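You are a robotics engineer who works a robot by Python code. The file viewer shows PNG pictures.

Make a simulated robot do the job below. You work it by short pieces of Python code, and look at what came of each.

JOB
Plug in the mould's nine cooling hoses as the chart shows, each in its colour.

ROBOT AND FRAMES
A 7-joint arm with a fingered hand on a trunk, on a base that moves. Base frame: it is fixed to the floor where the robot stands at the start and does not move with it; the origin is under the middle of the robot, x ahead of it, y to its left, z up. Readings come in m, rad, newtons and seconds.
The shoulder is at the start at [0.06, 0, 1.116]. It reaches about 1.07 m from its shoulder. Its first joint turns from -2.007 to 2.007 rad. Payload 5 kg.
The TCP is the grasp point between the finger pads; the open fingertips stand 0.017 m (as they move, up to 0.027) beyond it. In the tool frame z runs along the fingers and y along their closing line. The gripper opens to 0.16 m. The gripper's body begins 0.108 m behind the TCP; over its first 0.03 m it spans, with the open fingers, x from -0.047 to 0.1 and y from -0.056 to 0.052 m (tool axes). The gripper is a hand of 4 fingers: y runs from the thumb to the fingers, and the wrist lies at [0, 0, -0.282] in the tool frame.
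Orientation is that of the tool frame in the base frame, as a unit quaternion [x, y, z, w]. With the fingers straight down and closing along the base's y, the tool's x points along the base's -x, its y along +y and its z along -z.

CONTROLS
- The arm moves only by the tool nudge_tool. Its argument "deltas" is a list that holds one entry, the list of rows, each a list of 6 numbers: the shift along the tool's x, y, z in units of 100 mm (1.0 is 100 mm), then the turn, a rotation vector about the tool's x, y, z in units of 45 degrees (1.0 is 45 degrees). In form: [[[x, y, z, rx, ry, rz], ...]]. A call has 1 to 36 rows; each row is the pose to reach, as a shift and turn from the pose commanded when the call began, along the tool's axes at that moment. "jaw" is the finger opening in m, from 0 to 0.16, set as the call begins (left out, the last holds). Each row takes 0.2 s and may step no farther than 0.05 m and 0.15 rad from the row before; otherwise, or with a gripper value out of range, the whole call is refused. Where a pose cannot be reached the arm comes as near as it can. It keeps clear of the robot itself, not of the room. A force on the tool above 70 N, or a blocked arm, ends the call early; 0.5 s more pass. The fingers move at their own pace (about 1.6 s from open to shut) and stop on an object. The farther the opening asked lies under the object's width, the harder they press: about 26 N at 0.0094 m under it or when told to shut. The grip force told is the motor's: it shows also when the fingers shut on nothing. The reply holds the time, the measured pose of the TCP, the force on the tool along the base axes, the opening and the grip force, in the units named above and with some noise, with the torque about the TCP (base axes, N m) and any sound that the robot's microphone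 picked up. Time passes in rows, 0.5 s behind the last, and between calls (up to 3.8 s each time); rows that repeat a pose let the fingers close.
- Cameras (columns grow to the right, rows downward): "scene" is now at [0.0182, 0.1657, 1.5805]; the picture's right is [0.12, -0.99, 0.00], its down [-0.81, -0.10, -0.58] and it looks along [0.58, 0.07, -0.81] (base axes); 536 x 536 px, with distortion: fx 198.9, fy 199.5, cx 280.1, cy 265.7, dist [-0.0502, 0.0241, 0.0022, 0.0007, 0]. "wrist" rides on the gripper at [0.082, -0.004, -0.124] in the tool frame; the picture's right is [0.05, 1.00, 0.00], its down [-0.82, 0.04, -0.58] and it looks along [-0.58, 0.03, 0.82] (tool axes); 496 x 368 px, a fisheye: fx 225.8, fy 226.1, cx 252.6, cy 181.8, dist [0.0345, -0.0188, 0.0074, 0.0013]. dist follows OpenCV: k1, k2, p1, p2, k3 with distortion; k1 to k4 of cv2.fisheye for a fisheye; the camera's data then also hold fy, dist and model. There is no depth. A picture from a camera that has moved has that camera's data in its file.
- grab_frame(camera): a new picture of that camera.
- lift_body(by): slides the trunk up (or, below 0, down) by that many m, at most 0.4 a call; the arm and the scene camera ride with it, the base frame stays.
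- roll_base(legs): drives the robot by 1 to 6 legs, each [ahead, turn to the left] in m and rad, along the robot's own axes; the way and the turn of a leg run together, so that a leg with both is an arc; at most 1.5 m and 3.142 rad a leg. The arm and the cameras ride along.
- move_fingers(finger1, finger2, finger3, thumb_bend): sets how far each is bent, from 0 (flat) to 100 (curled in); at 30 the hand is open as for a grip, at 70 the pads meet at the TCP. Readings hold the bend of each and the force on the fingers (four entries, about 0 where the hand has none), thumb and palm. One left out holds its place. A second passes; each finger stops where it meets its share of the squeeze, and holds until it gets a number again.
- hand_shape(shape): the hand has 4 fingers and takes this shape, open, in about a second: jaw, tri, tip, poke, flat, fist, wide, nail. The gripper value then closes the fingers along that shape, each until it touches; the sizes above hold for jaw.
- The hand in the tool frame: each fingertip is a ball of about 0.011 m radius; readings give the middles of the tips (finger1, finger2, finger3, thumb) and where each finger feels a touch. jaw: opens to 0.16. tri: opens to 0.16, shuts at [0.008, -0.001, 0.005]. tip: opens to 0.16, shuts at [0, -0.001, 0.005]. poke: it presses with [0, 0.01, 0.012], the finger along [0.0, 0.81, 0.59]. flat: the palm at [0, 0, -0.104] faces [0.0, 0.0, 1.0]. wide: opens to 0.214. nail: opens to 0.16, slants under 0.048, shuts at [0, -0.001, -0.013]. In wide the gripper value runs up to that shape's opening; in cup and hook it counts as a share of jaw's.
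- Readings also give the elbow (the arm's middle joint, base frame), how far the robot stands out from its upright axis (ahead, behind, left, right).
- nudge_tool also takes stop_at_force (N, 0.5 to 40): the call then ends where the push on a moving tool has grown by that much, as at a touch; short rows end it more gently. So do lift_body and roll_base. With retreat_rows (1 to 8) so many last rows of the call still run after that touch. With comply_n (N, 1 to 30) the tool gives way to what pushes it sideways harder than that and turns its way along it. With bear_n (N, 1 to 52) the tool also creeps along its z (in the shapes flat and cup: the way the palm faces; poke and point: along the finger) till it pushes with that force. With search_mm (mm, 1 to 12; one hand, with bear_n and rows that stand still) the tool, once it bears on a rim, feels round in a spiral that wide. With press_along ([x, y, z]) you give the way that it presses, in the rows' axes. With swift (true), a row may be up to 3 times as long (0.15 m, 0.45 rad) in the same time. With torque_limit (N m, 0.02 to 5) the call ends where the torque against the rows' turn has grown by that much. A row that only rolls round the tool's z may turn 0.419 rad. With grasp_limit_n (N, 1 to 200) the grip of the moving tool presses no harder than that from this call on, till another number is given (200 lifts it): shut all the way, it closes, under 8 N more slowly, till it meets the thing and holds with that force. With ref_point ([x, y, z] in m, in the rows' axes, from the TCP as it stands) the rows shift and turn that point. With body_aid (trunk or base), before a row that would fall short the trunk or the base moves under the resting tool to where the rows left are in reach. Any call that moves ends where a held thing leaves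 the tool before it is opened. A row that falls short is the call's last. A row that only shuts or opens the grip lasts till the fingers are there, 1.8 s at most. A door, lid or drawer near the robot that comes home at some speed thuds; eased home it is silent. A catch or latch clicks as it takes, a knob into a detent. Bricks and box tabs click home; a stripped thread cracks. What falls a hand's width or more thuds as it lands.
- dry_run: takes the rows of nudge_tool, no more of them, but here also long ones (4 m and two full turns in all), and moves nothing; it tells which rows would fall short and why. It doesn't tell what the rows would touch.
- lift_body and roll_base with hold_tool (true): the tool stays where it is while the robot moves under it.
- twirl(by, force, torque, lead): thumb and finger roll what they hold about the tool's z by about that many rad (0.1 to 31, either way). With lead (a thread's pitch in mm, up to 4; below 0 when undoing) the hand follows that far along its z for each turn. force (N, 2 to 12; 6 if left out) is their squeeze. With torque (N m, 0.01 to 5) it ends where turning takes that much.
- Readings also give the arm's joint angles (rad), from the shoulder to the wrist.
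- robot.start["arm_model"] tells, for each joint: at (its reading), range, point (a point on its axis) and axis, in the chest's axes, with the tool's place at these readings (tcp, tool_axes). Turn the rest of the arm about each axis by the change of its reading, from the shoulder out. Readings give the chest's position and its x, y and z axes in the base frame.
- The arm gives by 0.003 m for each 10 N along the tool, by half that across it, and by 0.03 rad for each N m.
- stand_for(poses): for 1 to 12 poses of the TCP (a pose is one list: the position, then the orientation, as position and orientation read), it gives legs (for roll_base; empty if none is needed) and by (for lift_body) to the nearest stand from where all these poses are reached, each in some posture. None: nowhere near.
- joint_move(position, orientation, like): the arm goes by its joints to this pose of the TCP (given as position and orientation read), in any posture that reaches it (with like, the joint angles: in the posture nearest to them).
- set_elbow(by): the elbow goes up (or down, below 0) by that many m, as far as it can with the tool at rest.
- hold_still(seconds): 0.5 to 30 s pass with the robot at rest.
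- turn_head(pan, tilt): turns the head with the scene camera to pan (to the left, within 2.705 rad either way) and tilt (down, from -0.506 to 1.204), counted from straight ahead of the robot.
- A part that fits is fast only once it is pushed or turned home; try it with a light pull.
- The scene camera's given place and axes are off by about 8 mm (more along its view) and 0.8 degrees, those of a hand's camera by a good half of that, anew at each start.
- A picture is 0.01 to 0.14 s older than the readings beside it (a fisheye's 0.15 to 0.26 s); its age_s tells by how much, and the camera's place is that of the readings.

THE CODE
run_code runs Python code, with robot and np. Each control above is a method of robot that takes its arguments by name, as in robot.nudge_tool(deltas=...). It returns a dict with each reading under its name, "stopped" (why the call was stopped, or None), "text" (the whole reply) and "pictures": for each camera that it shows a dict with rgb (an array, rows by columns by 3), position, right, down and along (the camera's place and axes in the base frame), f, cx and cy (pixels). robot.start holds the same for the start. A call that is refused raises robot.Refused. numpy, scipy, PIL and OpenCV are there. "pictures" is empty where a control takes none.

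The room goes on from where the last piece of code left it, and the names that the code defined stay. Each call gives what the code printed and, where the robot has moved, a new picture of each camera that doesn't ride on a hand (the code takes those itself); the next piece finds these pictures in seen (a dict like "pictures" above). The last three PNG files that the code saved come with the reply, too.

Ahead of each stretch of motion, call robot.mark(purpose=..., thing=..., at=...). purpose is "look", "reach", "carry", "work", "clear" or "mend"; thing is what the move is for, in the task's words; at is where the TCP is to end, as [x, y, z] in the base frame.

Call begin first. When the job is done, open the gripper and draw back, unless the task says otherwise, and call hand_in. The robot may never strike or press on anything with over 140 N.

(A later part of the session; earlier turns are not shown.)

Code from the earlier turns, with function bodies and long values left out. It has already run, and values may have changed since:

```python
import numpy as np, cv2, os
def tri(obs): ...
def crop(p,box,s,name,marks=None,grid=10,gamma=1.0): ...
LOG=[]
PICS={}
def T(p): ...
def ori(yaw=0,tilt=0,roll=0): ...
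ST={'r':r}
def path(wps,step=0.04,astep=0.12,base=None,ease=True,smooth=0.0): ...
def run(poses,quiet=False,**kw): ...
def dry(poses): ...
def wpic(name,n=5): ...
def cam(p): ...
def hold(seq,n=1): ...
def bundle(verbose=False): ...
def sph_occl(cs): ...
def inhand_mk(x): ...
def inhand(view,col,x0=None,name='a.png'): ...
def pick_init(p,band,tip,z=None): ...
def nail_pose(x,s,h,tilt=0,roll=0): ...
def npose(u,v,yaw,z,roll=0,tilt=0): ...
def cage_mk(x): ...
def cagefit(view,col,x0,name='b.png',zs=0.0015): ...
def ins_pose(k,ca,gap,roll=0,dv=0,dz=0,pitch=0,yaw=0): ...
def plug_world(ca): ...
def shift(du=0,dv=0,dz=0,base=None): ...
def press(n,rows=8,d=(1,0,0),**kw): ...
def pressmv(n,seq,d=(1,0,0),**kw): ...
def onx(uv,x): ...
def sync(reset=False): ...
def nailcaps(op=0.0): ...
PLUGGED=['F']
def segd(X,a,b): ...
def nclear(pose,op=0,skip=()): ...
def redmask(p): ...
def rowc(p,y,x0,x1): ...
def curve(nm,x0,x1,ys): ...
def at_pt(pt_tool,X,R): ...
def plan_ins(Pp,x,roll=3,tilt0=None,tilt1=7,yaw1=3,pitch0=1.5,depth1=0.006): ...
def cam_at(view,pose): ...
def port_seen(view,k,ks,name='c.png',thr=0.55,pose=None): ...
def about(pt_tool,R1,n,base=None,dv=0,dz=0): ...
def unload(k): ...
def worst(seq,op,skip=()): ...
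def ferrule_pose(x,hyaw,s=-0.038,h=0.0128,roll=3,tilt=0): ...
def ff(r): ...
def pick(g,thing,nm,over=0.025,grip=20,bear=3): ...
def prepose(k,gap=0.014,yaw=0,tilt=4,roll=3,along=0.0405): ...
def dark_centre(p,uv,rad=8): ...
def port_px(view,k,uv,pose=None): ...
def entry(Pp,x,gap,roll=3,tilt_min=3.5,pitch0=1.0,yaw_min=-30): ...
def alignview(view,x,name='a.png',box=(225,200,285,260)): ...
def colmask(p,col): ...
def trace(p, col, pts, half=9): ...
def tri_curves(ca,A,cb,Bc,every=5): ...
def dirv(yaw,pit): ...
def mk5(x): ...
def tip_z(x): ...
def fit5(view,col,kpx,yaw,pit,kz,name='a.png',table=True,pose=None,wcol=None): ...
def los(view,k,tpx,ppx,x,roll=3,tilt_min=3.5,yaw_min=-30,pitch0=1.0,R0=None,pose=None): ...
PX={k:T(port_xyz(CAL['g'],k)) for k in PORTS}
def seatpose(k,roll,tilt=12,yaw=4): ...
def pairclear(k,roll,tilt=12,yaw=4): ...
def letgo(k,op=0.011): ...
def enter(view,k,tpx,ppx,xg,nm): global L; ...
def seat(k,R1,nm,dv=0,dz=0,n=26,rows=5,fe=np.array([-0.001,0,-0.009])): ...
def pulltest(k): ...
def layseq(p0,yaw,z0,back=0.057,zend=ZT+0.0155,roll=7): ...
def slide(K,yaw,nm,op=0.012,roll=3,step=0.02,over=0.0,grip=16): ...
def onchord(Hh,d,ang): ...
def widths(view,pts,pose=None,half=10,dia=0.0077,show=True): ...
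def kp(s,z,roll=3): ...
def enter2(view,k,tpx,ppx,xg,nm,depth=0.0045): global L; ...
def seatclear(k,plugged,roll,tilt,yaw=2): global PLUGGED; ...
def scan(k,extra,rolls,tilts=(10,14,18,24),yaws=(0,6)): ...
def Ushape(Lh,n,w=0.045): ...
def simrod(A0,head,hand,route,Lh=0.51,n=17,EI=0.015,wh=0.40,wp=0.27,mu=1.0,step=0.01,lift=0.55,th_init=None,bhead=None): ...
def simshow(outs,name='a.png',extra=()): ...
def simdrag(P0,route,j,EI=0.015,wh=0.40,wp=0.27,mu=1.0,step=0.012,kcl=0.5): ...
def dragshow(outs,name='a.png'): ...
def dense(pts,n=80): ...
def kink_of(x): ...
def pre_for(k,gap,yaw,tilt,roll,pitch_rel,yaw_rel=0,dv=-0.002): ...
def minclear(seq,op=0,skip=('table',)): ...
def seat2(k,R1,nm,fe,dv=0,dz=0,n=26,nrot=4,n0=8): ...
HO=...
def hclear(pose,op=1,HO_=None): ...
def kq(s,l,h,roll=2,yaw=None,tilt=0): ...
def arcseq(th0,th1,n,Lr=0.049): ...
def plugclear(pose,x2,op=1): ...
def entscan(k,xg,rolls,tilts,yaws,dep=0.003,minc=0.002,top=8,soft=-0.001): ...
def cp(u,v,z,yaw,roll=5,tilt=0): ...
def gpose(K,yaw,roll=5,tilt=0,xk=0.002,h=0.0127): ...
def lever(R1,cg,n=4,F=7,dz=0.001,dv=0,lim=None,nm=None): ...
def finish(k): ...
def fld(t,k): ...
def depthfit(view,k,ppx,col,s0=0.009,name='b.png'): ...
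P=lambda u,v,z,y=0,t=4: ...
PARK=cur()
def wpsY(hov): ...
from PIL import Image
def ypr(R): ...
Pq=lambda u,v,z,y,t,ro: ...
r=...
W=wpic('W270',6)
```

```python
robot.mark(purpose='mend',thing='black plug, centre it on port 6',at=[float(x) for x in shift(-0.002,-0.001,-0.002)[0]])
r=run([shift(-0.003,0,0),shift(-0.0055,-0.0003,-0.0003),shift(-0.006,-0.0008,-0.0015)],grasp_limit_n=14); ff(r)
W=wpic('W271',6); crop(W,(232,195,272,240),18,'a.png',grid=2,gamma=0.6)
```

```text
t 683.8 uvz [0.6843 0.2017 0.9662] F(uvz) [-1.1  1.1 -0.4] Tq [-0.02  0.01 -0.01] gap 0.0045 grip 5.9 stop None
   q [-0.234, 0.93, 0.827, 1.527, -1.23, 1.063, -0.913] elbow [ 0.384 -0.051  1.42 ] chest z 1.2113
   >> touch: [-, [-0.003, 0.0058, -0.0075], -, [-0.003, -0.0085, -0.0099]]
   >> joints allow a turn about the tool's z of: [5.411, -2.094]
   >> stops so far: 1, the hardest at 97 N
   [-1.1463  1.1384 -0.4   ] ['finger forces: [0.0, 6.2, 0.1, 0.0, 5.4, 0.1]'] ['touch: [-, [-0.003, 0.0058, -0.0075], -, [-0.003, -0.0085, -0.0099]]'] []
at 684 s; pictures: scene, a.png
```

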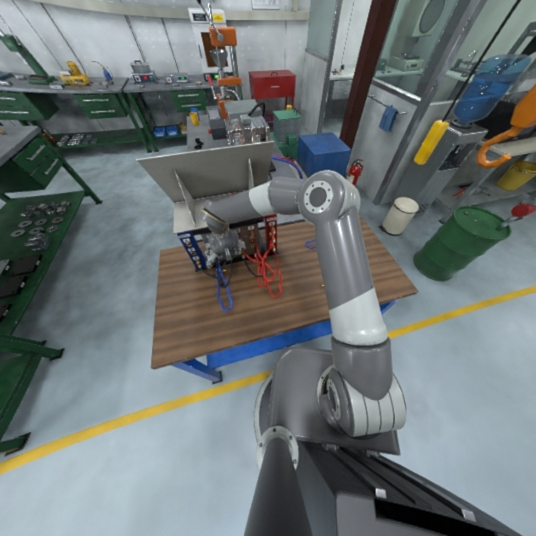

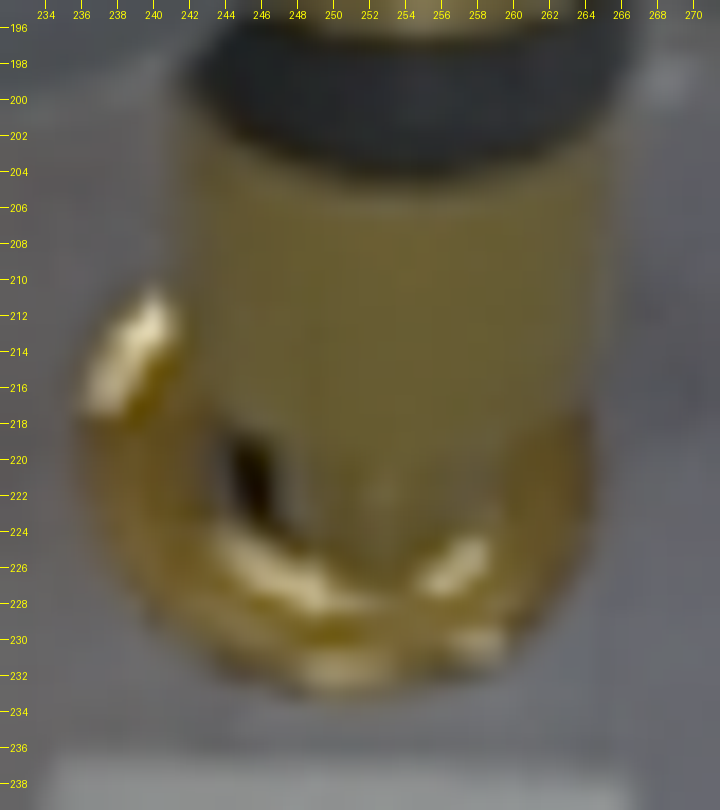

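```python
seq=[shift(0,-0.0012,-0.0015),shift(0.0005,-0.002,-0.003),shift(0.002,-0.002,-0.003),shift(0.004,-0.002,-0.003),shift(0.0065,-0.002,-0.003)]
print(nclear(seq[-1],0))
robot.mark(purpose='work',thing='black plug into port 6',at=[float(x) for x in seq[-1][0]])
r=run(seq,stop_at_force=7); ff(r)
W=wpic('W272',6); crop(W,(232,195,272,240),18,'a.png',grid=2,gamma=0.6)
```

```text
{'hose7': (-0.0001, 'th1'), 'plug7': (0.0046, 'th1'), 'hose5': (0.0094, 'f11'), 'top': (0.0111, 'body0')}
t 685.3 uvz [0.6893 0.2004 0.9628] F(uvz) [-3.   0.6 -0.5] Tq [ 0.05 -0.01  0.  ] gap 0.0046 grip 11.2 stop None
   q [-0.237, 0.942, 0.822, 1.504, -1.229, 1.068, -0.93] elbow [ 0.384 -0.051  1.416] chest z 1.2113
   >> touch: [-, [-0.0053, 0.0059, -0.006], -, [-0.0035, -0.0072, -0.0087]]
   >> joints allow a turn about the tool's z of: [5.411, -2.094]
   >> stops so far: 1, the hardest at 97 N
   [-2.996   0.6199 -0.5   ] ['finger forces: [0.1, 7.6, 0.0, 0.0, 6.2, 0.0]'] ['touch: [-, [-0.0053, 0.0059, -0.006], -, [-0.0035, -0.0072, -0.0087]]'] []
at 685 s; pictures: scene, a.png
```

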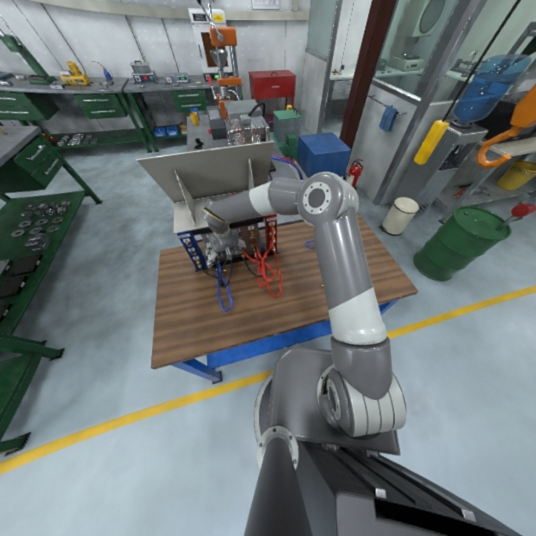

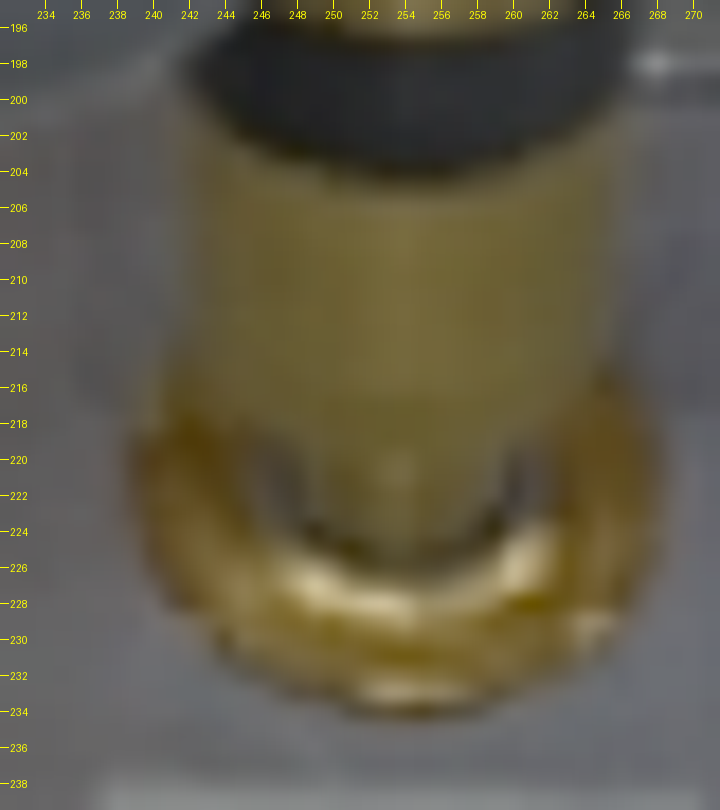

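```python
seq=[shift(0,0,d) for d in (0.001,0.002,0.003,0.004,0.004)]
r=pressmv(6,seq,grasp_limit_n=10); ff(r)
W=wpic('W273',6); crop(W,(232,190,272,235),18,'a.png',grid=2,gamma=0.6)
```

```text
(ended 0.0037 m, 0.005 rad off the last row)
t 686.5 uvz [0.6922 0.1987 0.9661] F(uvz) [-4.4  1.5 -2.1] Tq [-0.01  0.07  0.05] gap 0.0037 grip 10.0 stop None
   q [-0.237, 0.942, 0.822, 1.499, -1.223, 1.077, -0.941] elbow [ 0.385 -0.05   1.42 ] chest z 1.2113
   >> touch: [-, [-0.0043, 0.0068, -0.0065], -, [-0.0027, -0.0072, -0.0069]]
   >> joints allow a turn about the tool's z of: [5.411, -2.094]
   >> stops so far: 1, the hardest at 97 N
   [-4.3515  1.5212 -2.1   ] ['finger forces: [0.1, 12.9, 0.1, 0.1, 10.4, 0.1]'] ['touch: [-, [-0.0043, 0.0068, -0.0065], -, [-0.0027, -0.0072, -0.0069]]'] []
at 687 s; pictures: scene, a.png
```

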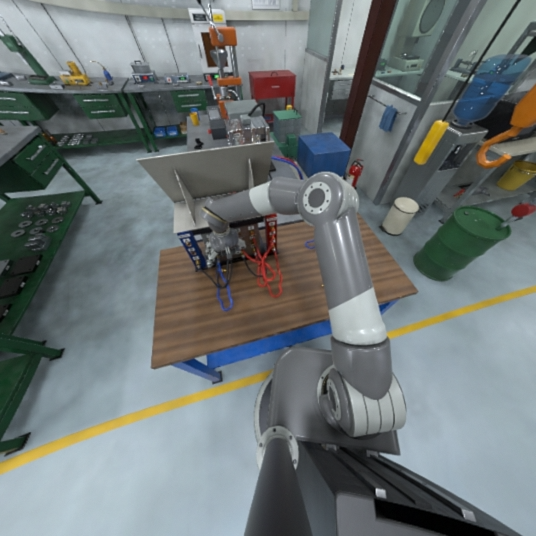

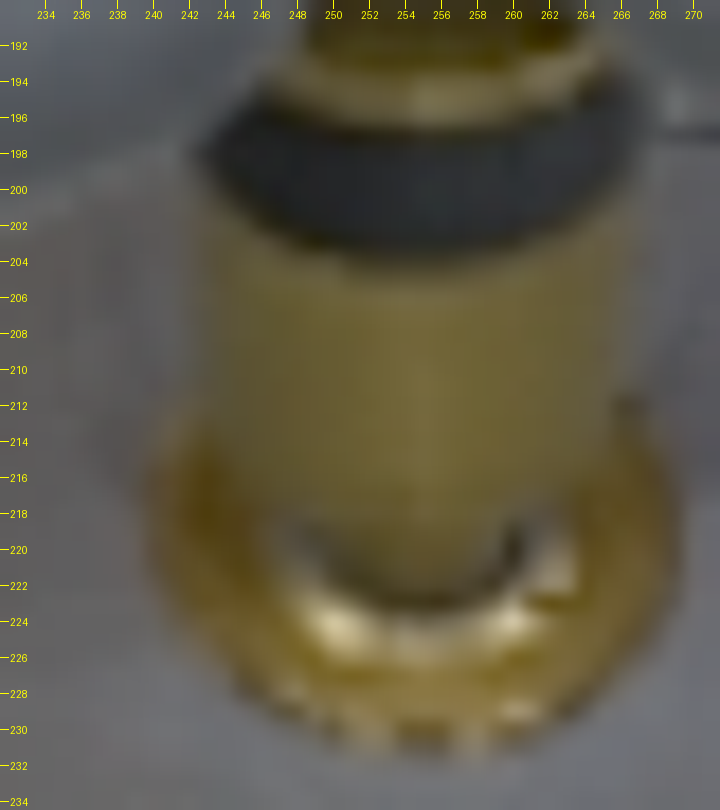

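```python
seq=[shift(0,0.0005,0.0007),shift(0,0.001,0.0014)]; seq=hold(seq,3)
r=pressmv(12,seq,grasp_limit_n=25); ff(r)
W=wpic('W274',5); crop(W,(225,165,285,235),11,'a.png',grid=5,gamma=0.6)
```

```text
(ended 0.0034 m, 0.004 rad off the last row)
t 688.0 uvz [0.6953 0.2005 0.9663] F(uvz) [-8.3 -0.3 -3.7] Tq [-0.    0.1  -0.01] gap 0.0021 grip 24.6 stop None
   q [-0.244, 0.951, 0.82, 1.475, -1.218, 1.091, -0.958] elbow [ 0.386 -0.048  1.413] chest z 1.2115
   >> touch: [-, [-0.0043, 0.0049, -0.0048], -, [-0.0037, -0.0067, -0.0049]]
   >> joints allow a turn about the tool's z of: [5.411, -2.094]
   >> stops so far: 1, the hardest at 97 N
   [-10.3216   0.2531  -3.7   ] ['finger forces: [0.1, 23.7, 0.3, 0.0, 23.0, 0.0]'] ['touch: [-, [-0.0043, 0.0049, -0.0048], -, [-0.0037, -0.0067, -0.0049]]'] []
at 688 s; pictures: scene, a.png
```

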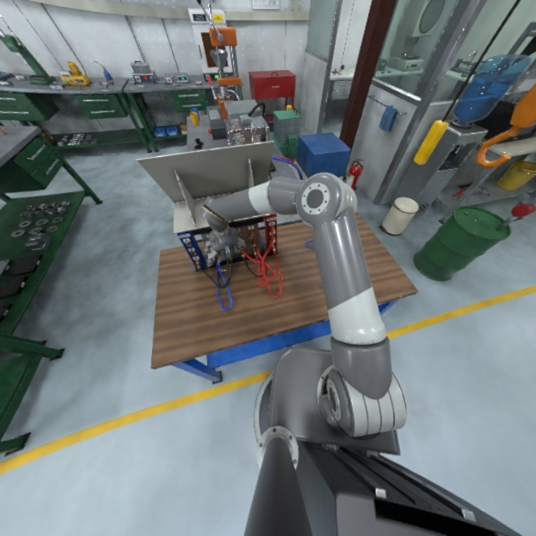

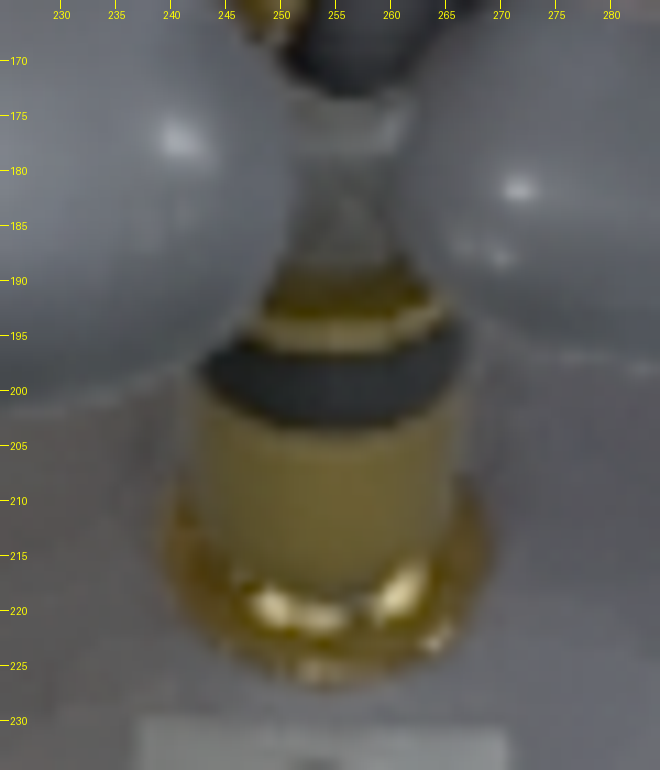

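```python
r=pressmv(26,[ST['cmd']]*5); ff(r)
W=wpic('W275',5); crop(W,(225,165,285,235),11,'a.png',grid=5,gamma=0.6)
```

```text
(ended 0.0039 m, 0.018 rad off the last row)
t 689.3 uvz [0.699  0.2007 0.9675] F(uvz) [-18.6  -1.1  -3.2] Tq [ 0.06 -0.14  0.62] gap 0.002 grip 25.1 stop None
   q [-0.25, 0.962, 0.819, 1.454, -1.216, 1.098, -0.991] elbow [ 0.386 -0.045  1.411] chest z 1.2111
   >> touch: [-, [-0.0036, 0.0055, -0.0053], [-0.0389, 0.0927, 0.0066], [-0.0055, -0.008, -0.0057]]
   >> joints allow a turn about the tool's z of: [5.411, -1.92]
   >> stops so far: 1, the hardest at 97 N
   [-23.7094  -1.3427  -2.2   ] ['finger forces: [0.0, 24.5, 8.2, 0.0, 26.1, 0.6]'] ['touch: [-, [-0.0036, 0.0055, -0.0053], [-0.0389, 0.0927, 0.0066], [-0.0055, -0.008, -0.0057]]'] []
at 689 s; pictures: scene, a.png
```

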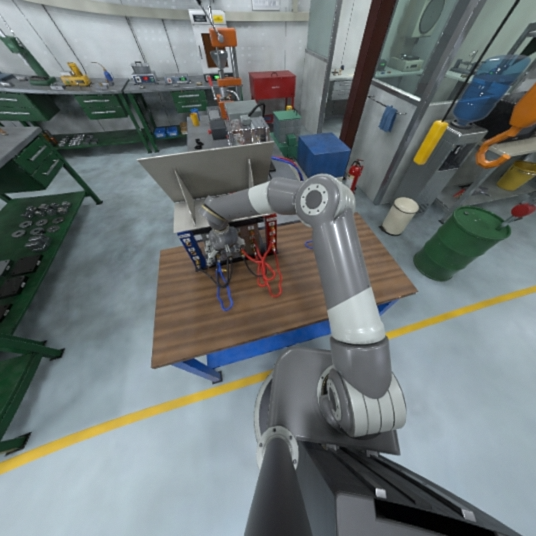

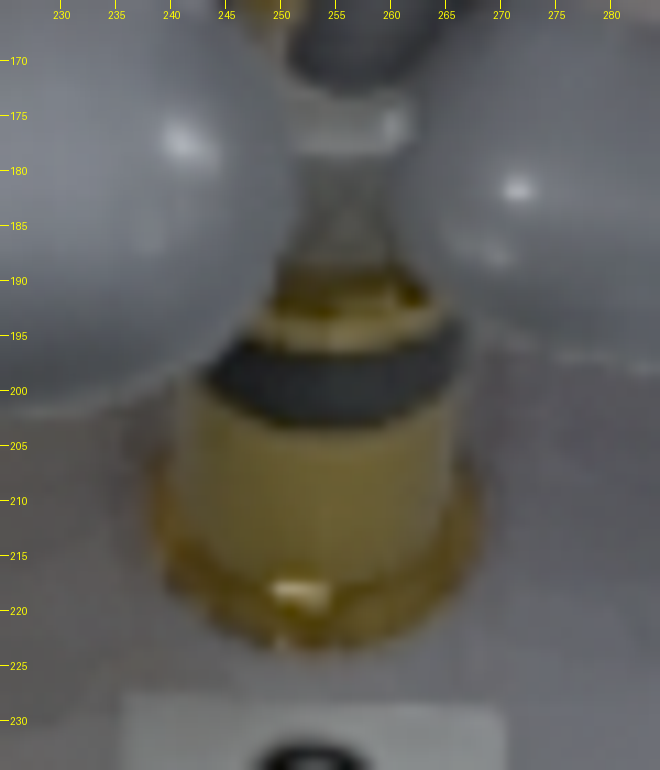

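```python
y,t,ro=ypr(ST['cmd'][1]); print(y,t,ro)
seq=about(np.array([-0.004,-0.001,-0.006]),ori(y+3,t+0.3,ro),3)
print(nclear(seq[-1],0))
r=pressmv(24,hold(seq,3)); ff(r)
W=wpic('W276',5); crop(W,(225,165,285,235),11,'a.png',grid=5,gamma=0.6)
```

```text
2.4 10.6 -0.3
{'top': (-0.002, 'body0'), 'foot': (0.0003, 'body0'), 'plug7': (0.0027, 'th1'), 'hose7': (0.0051, 'th1')}
   (ended 0.0029 m, 0.019 rad off the last row)
t 690.6 uvz [0.7017 0.2001 0.9666] F(uvz) [-22.6  -1.8  -3. ] Tq [ 0.06 -0.19 -0.12] gap 0.002 grip 25.4 stop None
   q [-0.244, 0.962, 0.82, 1.457, -1.22, 1.084, -1.018] elbow [ 0.391 -0.047  1.411] chest z 1.2112
   >> touch: [-, [-0.0034, 0.0044, -0.0058], [-0.0387, 0.0918, 0.0057], [-0.0061, -0.0078, -0.0054]]
   >> joints allow a turn about the tool's z of: [5.585, -1.92]
   >> heard: snap
   >> stops so far: 1, the hardest at 97 N
   [-23.8101  -2.6036  -2.8   ] ['finger forces: [0.0, 25.0, 1.8, 0.0, 31.4, 0.9]'] ['touch: [-, [-0.0034, 0.0044, -0.0058], [-0.0387, 0.0918, 0.0057], [-0.0061, -0.0078, -0.0054]]'] ['heard: snap']
at 691 s; pictures: scene, a.png
```

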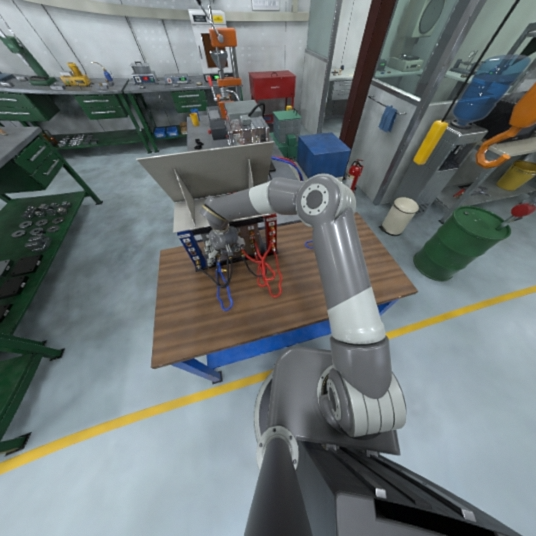

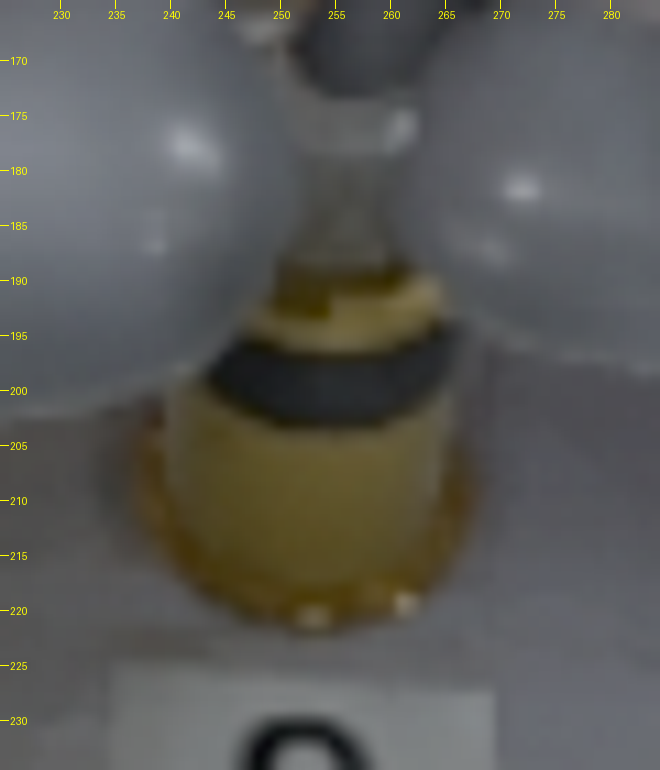

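```python
ok=finish('6'); print(ok)
W=wpic('W277',4); Image.fromarray(W['rgb']).resize((992,736),Image.LANCZOS).save('c.png')
```

```text
[ 4.1854  4.7416 -1.5   ] ['finger forces: [0.1, 13.9, 0.2, 0.1, 11.5, 0.1]'] ['touch: [-, [-0.0016, 0.0048, -0.0061], -, [-0.0055, -0.0082, -0.0043]]'] []
pull 4.2 N, hand moved [-0.0005 -0.0008  0.0003]
   (ended 0.0031 m, 0.004 rad off the last row)
t 693.3 uvz [0.6853 0.2004 0.9681] F(uvz) [ 0.7  3.4 -1.6] Tq [ 0.01 -0.01 -0.04] gap 0.0016 grip 1.7 stop stopped in row 3: the held thing left the tool; the commanded pose is now the measured one
   q [-0.225, 0.922, 0.827, 1.538, -1.22, 1.044, -0.965] elbow [ 0.381 -0.05   1.424] chest z 1.2117
   >> joints allow a turn about the tool's z of: [5.585, -2.094]
   >> stops so far: 1, the hardest at 97 N
   >> stopped in row 3: the held thing left the tool; the commanded pose is now the measured one
   [ 0.6841  3.4032 -1.6   ] ['finger forces: [0.1, 0.1, 0.1, 0.0, 0.0, 0.0]'] [] []
True
at 693 s; pictures: scene, c.png
```

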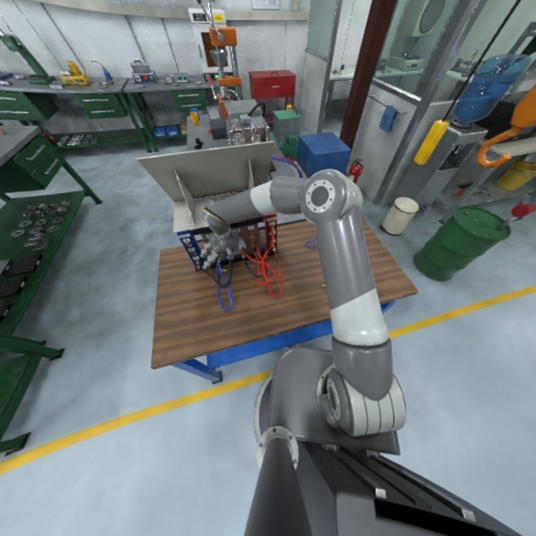

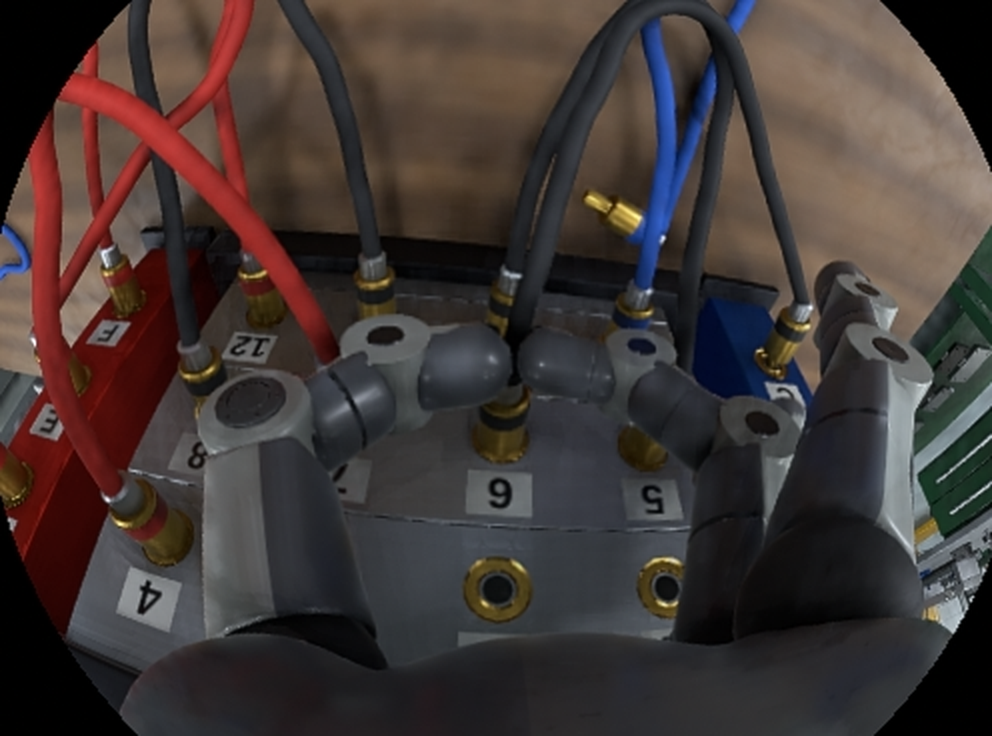

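```python
crop(PICS['W277'],(365,135,425,205),12,'a.png',grid=5,gamma=0.7)
print(T(PARK[0]),ypr(PARK[1]))
HO['6']=[[0.696,0.204,0.974],[0.64,0.215,0.965],[0.59,0.25,0.945],[0.575,0.30,0.925],[0.62,0.345,0.913],[0.69,0.359,0.912]]
hov=Pq(0.684,0.356,0.945,0,6,3)
wps=[Pq(0.678,0.203,0.998,3,9,0),Pq(0.672,0.27,1.008,1,8,1),Pq(0.676,0.35,1.0,0,7,3),hov]
seq=path(wps,step=0.025,smooth=2.5)
for s in seq: print(np.round(T(s[0]),3),ypr(s[1]),hclear(s,1))
print(dry(seq)['text'])
print(hclear(PARK,1))
```

```text
[0.6906 0.356  0.9093] [0.  4.9 3.2]
[0.683 0.201 0.977] [ 4.1 10.8 -0.2] {'h7': (0.0068, 'th1'), 'h6': (0.0071, 'f20'), 'plug7': (0.0092, 'th1')}
[0.679 0.208 0.994] [3.1 9.3 0. ] {'foot': (0.0151, 'body0'), 'top': (0.0188, 'body0'), 'h6': (0.0258, 'f20')}
[0.676 0.228 1.002] [2.3 8.6 0.4] {'foot': (0.0171, 'body0'), 'top': (0.0208, 'f32'), 'blue': (0.0258, 'f30')}
[0.674 0.252 1.005] [1.5 8.3 0.7] {'foot': (0.0194, 'body0'), 'top': (0.0211, 'f32'), 'blue': (0.0263, 'f30')}
[0.673 0.277 1.007] [1.  7.9 1.2] {'foot': (0.0202, 'body0'), 'top': (0.0239, 'f32'), 'blue': (0.0267, 'f31')}
[0.674 0.3   1.005] [0.6 7.6 1.8] {'foot': (0.0184, 'body0'), 'top': (0.0254, 'body0'), 'blue': (0.0276, 'f31')}
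[0.675 0.325 1.003] [0.3 7.3 2.4] {'foot': (0.0164, 'body0'), 'top': (0.0224, 'body0'), 'chart': (0.0272, 'body0')}
[0.676 0.345 0.996] [0.1 7.  2.9] {'foot': (0.014, 'body0'), 'top': (0.0176, 'body0'), 'chart': (0.025, 'body0')}
[0.679 0.353 0.976] [0.  6.6 3. ] {'foot': (0.0109, 'body0'), 'top': (0.0111, 'body0'), 'blue': (0.0216, 'body0')}
[0.683 0.355 0.954] [-0.   6.2  3. ] {'top': (0.0076, 'body0'), 'foot': (0.0092, 'body0'), 'h105': (0.0155, 'th1')}
[0.684 0.356 0.945] [-0.  6.  3.] {'top': (0.0068, 'body0'), 'foot': (0.0086, 'body0'), 'h105': (0.0103, 'th2')}
every row is in reach
fingertips at the last pose, as now bent (base frame): [[0.418, 0.687, 0.954], [0.486, 0.603, 0.957], [0.474, 0.709, 0.96], [0.495, 0.58, 0.959]]
{'h6': (0.0048, 'f20'), 'top': (0.0048, 'body0'), 'h105': (0.0051, 'th2')}
at 693 s; pictures: scene, a.png
```

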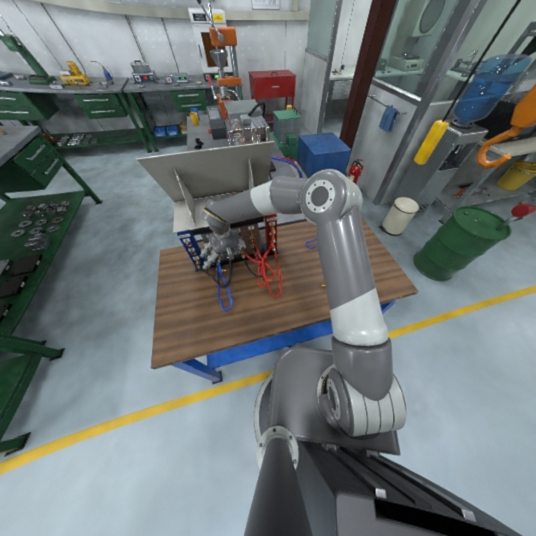

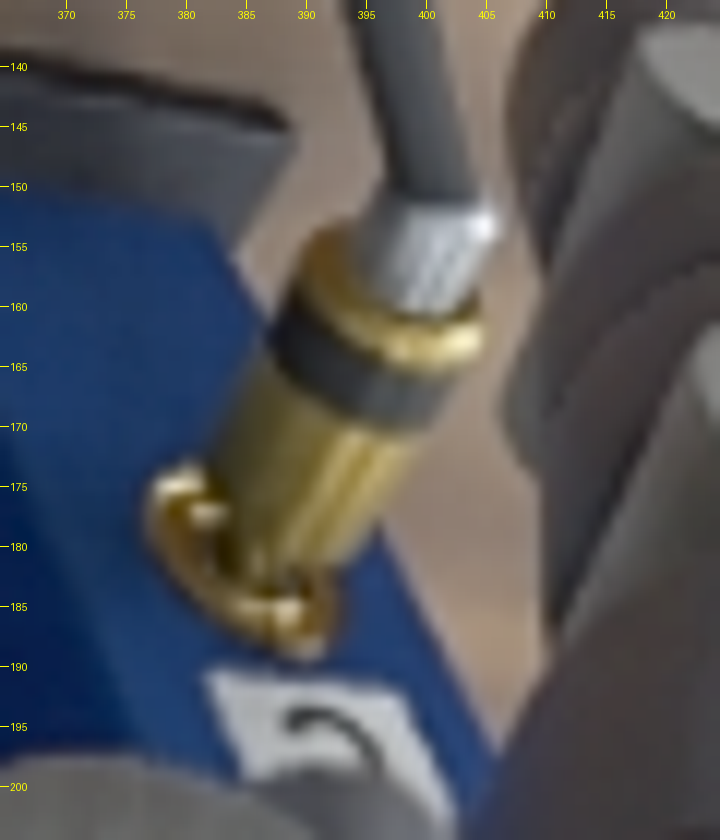

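```python
robot.mark(purpose='reach',thing='black hose, plug for port 3',at=[float(x) for x in PARK[0]])
r=run(seq,jaw=0.015); ff(r)
W=wpic('W278',5); Image.fromarray(W['rgb']).resize((992,736),Image.LANCZOS).save('c.png')
crop(W,(215,120,295,220),8,'a.png',grid=5,gamma=0.7)
```

```text
t 695.9 uvz [0.6846 0.3556 0.9451] F(uvz) [-0.9  0.6 -0.4] Tq [-0.03 -0.03  0.01] gap 0.0144 grip 0.0 stop None
   q [-0.555, 1.121, 0.782, 1.134, -1.168, 1.243, -0.958] elbow [0.407 0.058 1.353] chest z 1.2104
   >> joints allow a turn about the tool's z of: [5.061, -2.094]
   >> stops so far: 1, the hardest at 97 N
   [-0.9344  0.6139 -0.4   ] ['finger forces: [0.0, 0.0, 0.0, 0.0, 0.0, 0.1]'] [] []
at 696 s; pictures: scene, c.png, a.png
```

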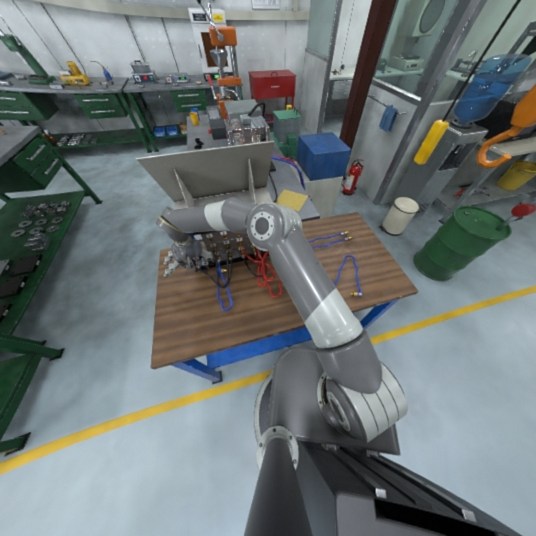

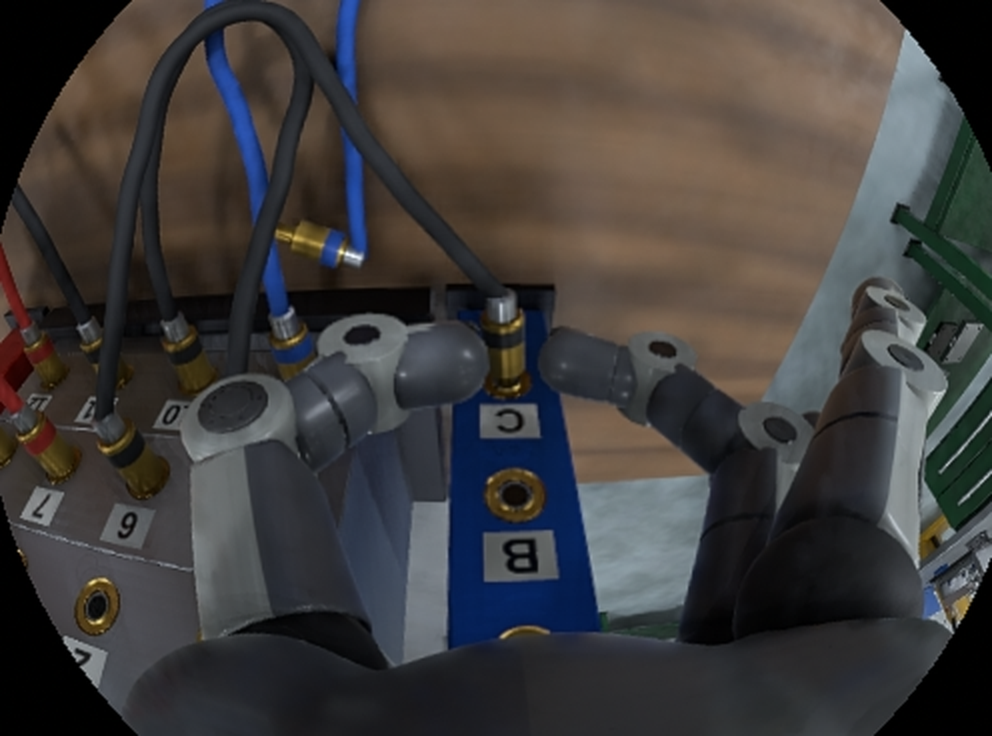

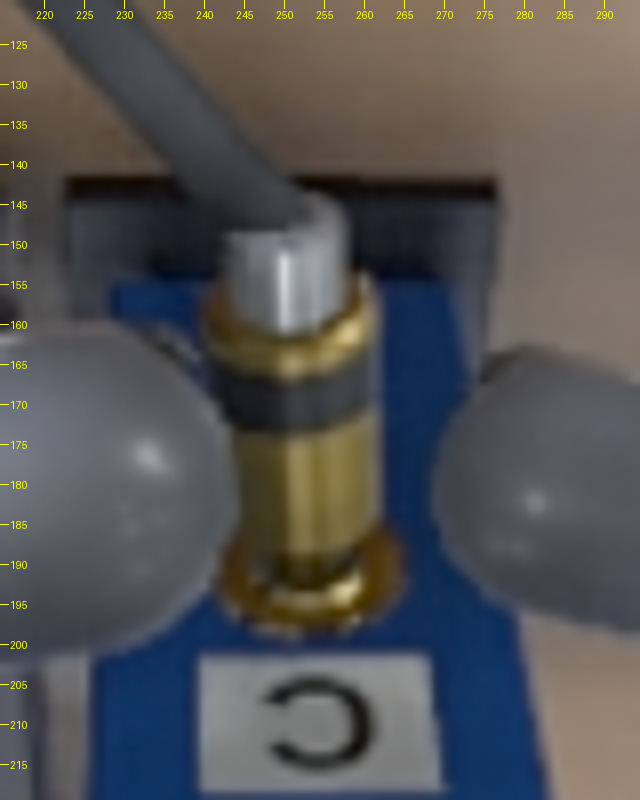

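```python
x=fit5('W278','black',(250.2,148.5),0,0,0.912,table=False)
c=cam_at('W278',PICS['W278']['tool'])
print('ring',port_px('W278','C',(253.3,190.5),PICS['W278']['tool']))
# same kink from the earlier side view
ca=cam_at('W277',PICS['W277']['tool'])
X,e=tri([(c,(250.2,148.8)),(ca,(400.3,151.5))]); print(T(X),e)
X,e=tri([(c,(253.3,190.5)),(ca,(384.5,181.5))]); print(T(X),e)
```

```text
kink [0.6934 0.3547 0.905 ] yaw 5.5 pitch 6.1 cost 80 tipz 0.9003 in tool [-0.0046 -0.003   0.0407] axis [-0.99  0.1   0.  ]
ring [0.7337 0.3588 0.913 ]
[0.6901 0.3546 0.9116] [array([-0. ,  0.4]), array([ 0. , -0.3])]
[0.7342 0.3588 0.9129] [array([0. , 0.3]), array([ 0. , -0.3])]
at 696 s; pictures: a.png
```

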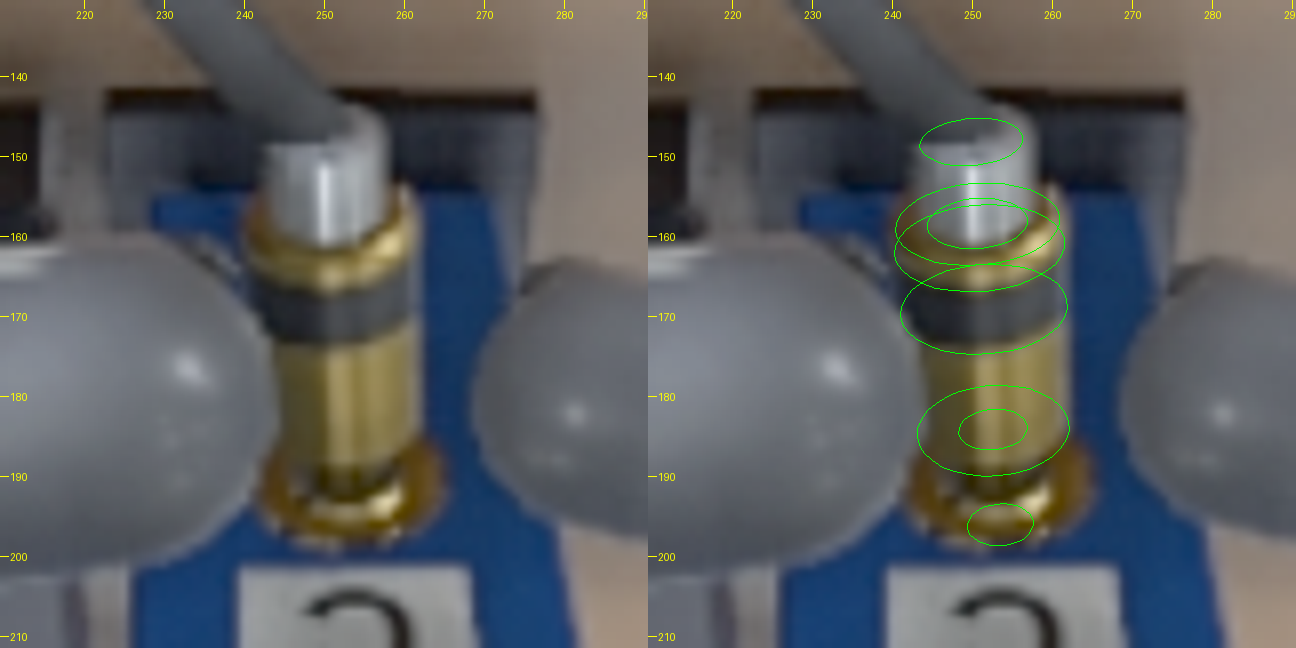

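```python
K=np.array([0.6901,0.3548,0.9116])
g=at_pt(np.array([0.0003,-0.0014,-0.0055]),K,ori(2,6,3)); print(T(g[0]),hclear(g,1,{'105':HO['105']}))
seq=path([shift(0,0,0.012,base=g),g],step=0.012)
r=run(seq,stop_at_force=4); ff(r)
W=wpic('W279',5); crop(W,(215,150,295,235),9,'a.png',grid=5,gamma=0.7)
```

```text
[0.6909 0.3565 0.9062] {'plugC': (0.0052, 'f20'), 'h105': (0.007, 'th2'), 'top': (0.0076, 'body0')}
t 698.1 uvz [0.6907 0.3556 0.9057] F(uvz) [-0.4 -0.1  0.1] Tq [0.03 0.01 0.02] gap 0.0145 grip 0.2 stop None
   q [-0.56, 1.197, 0.784, 1.093, -1.201, 1.215, -0.993] elbow [0.417 0.061 1.327] chest z 1.2106
   >> joints allow a turn about the tool's z of: [5.061, -1.92]
   >> stops so far: 1, the hardest at 97 N
   [-0.3543 -0.0669  0.1   ] ['finger forces: [0.1, 0.1, 0.0, 0.0, 0.1, 0.0]'] [] []
at 698 s; pictures: scene, a.png
```

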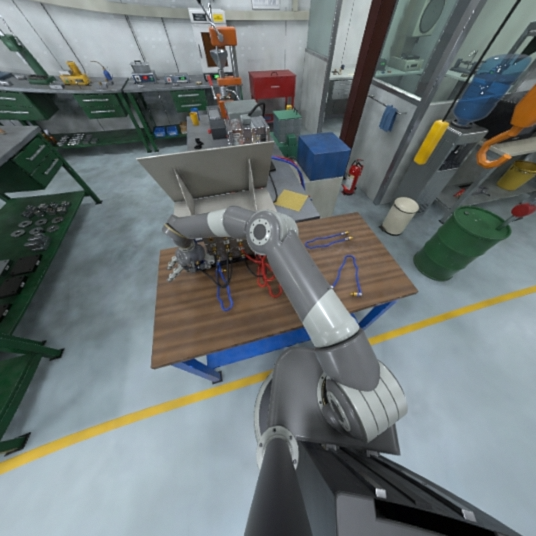

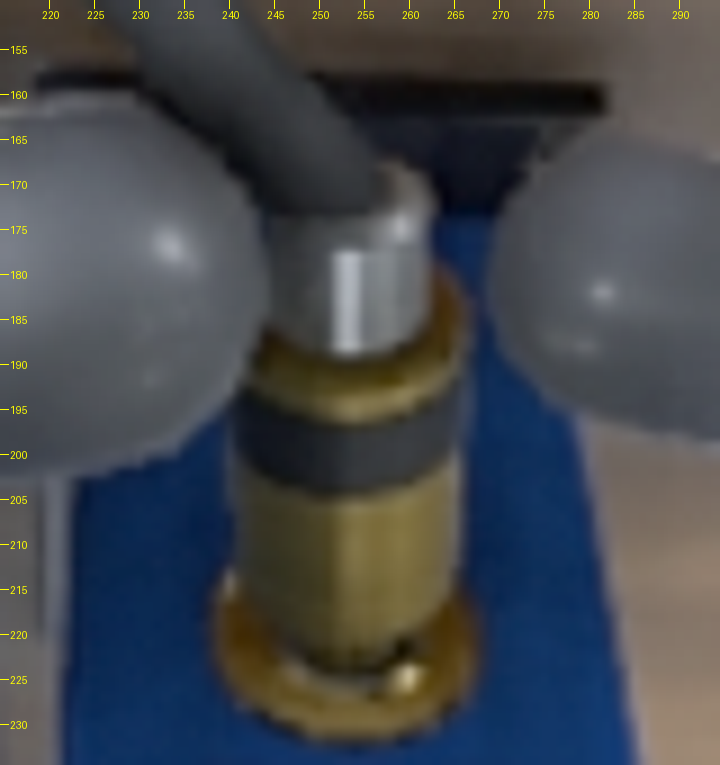

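```python
g=shift(-0.0012,-0.0005,0)
r=run([g,g],jaw=0,grasp_limit_n=14); ff(r)
W=wpic('W280',4); crop(W,(215,150,295,235),9,'a.png',grid=5,gamma=0.7)
```

```text
t 698.9 uvz [0.6901 0.3558 0.9069] F(uvz) [-0.3 -0.9  0.5] Tq [0.   0.   0.04] gap 0.0054 grip 5.6 stop None
   q [-0.56, 1.197, 0.784, 1.096, -1.201, 1.213, -0.99] elbow [0.415 0.061 1.328] chest z 1.2106
   >> touch: [-, [0.0006, 0.0055, -0.0069], -, -]
   >> joints allow a turn about the tool's z of: [5.061, -1.92]
   >> stops so far: 1, the hardest at 97 N
   [-0.2596 -0.8675  0.5   ] ['finger forces: [0.0, 1.7, 0.0, 0.0, 0.0, 0.0]'] ['touch: [-, [0.0006, 0.0055, -0.0069], -, -]'] []
at 699 s; pictures: scene, a.png
```

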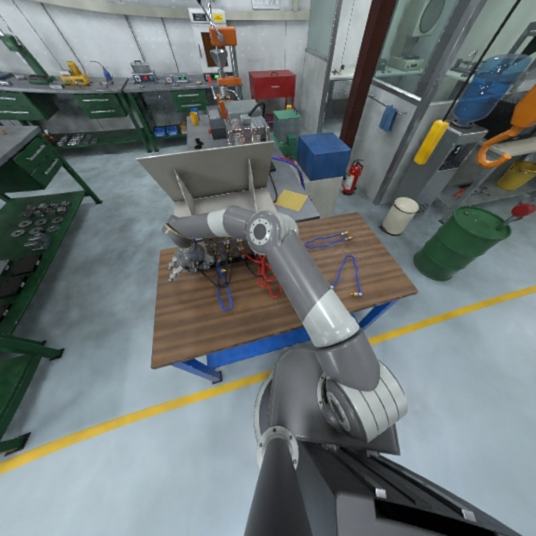

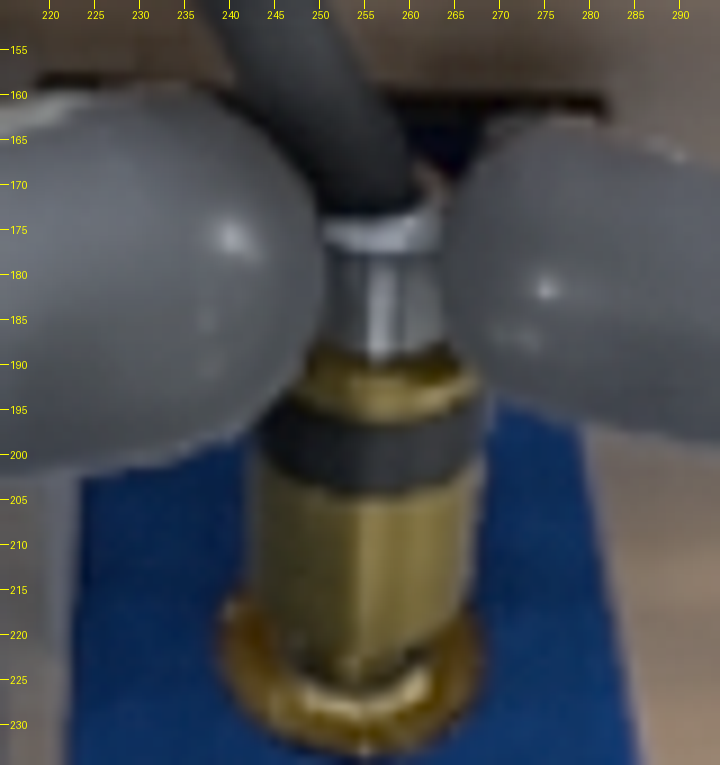

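```python
if 'C' in PLUGGED: PLUGGED.remove('C')
print(PLUGGED,PX['3'])
xg3=[-0.001,-0.007,0.0335,7,0]
entscan('3',xg3,(-3,0,3),(6,8,10,12),(-2,0,2,4,6),top=6)
for ro in (-3,0,3):
    for t,y in ((10,5),(11,5),(12,5),(12,7)): print(ro,t,y,seatclear('3',PLUGGED,ro,t,y))
```

```text
['F', '12', '11', '8', '9', '10', '5', 'E', '4', '7', 'D', '6'] [0.733  0.144  1.0346]
(np.float64(2.2), 0, 8, 2, [1.0, 0.03, 0.02], {'top': (0.0033, 'f32'), 'foot': (0.0055, 'f32'), 'hose4': (0.0061, 'th1'), 'plug4': (0.0078, 'th1')})
(np.float64(2.2), 3, 8, 2, [1.0, 0.03, 0.02], {'top': (0.0032, 'f32'), 'hose4': (0.0041, 'th1'), 'foot': (0.0049, 'f32'), 'plug4': (0.0063, 'th1')})
(np.float64(2.3), -3, 8, 2, [1.0, 0.04, 0.02], {'top': (0.0035, 'f32'), 'foot': (0.006, 'f32'), 'hose4': (0.0076, 'th1'), 'mould': (0.0088, 'f30')})
(np.float64(3.0), -3, 10, 0, [1.0, 0.0, 0.05], {'top': (0.0027, 'f32'), 'mould': (0.005, 'f30'), 'foot': (0.0068, 'f32'), 'hose4': (0.0082, 'th1')})
(np.float64(3.0), 0, 10, 0, [1.0, 0.0, 0.05], {'top': (0.0025, 'f32'), 'mould': (0.005, 'f30'), 'foot': (0.0062, 'f32'), 'hose4': (0.0063, 'th1')})
(np.float64(3.0), 3, 10, 0, [1.0, -0.0, 0.05], {'top': (0.0025, 'f31'), 'hose4': (0.0045, 'th1'), 'mould': (0.005, 'f30'), 'foot': (0.0056, 'f32')})
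-3 10 5 {'top': (0.0026, 'f32'), 'foot': (0.0053, 'f32'), 'mould': (0.0076, 'f30'), 'plug4': (0.008, 'th1')}
-3 11 5 {'top': (0.0035, 'f32'), 'foot': (0.0066, 'f32'), 'mould': (0.0076, 'f30'), 'plug4': (0.008, 'th1')}
-3 12 5 {'top': (0.0044, 'f32'), 'mould': (0.0076, 'f30'), 'foot': (0.0079, 'f32'), 'plug4': (0.008, 'th1')}
-3 12 7 {'top': (0.0072, 'f32'), 'plug4': (0.0078, 'th1'), 'hose4': (0.0096, 'th1'), 'foot': (0.0101, 'f32')}
0 10 5 {'top': (0.0023, 'f32'), 'foot': (0.0045, 'f32'), 'plug4': (0.0063, 'th1'), 'mould': (0.0076, 'f30')}
0 11 5 {'top': (0.0033, 'f32'), 'foot': (0.0059, 'f32'), 'plug4': (0.0063, 'th1'), 'hose4': (0.0075, 'th1')}
0 12 5 {'top': (0.0042, 'f32'), 'plug4': (0.0063, 'th1'), 'foot': (0.0072, 'f32'), 'hose4': (0.0074, 'th1')}
0 12 7 {'plug4': (0.006, 'th1'), 'top': (0.0069, 'f32'), 'hose4': (0.0076, 'th1'), 'foot': (0.0093, 'f32')}
3 10 5 {'top': (0.0021, 'f32'), 'foot': (0.0037, 'f32'), 'plug4': (0.0044, 'th1'), 'hose4': (0.0057, 'th1')}
3 11 5 {'top': (0.003, 'f31'), 'plug4': (0.0044, 'th1'), 'foot': (0.005, 'f32'), 'hose4': (0.0056, 'th1')}
3 12 5 {'top': (0.0036, 'f31'), 'plug4': (0.0044, 'th1'), 'hose4': (0.0055, 'th1'), 'foot': (0.0062, 'f32')}
3 12 7 {'plug4': (0.0041, 'th1'), 'hose4': (0.0057, 'th1'), 'top': (0.0064, 'f31'), 'foot': (0.0083, 'f32')}
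at 699 s; pictures: none, as the robot has not moved
```

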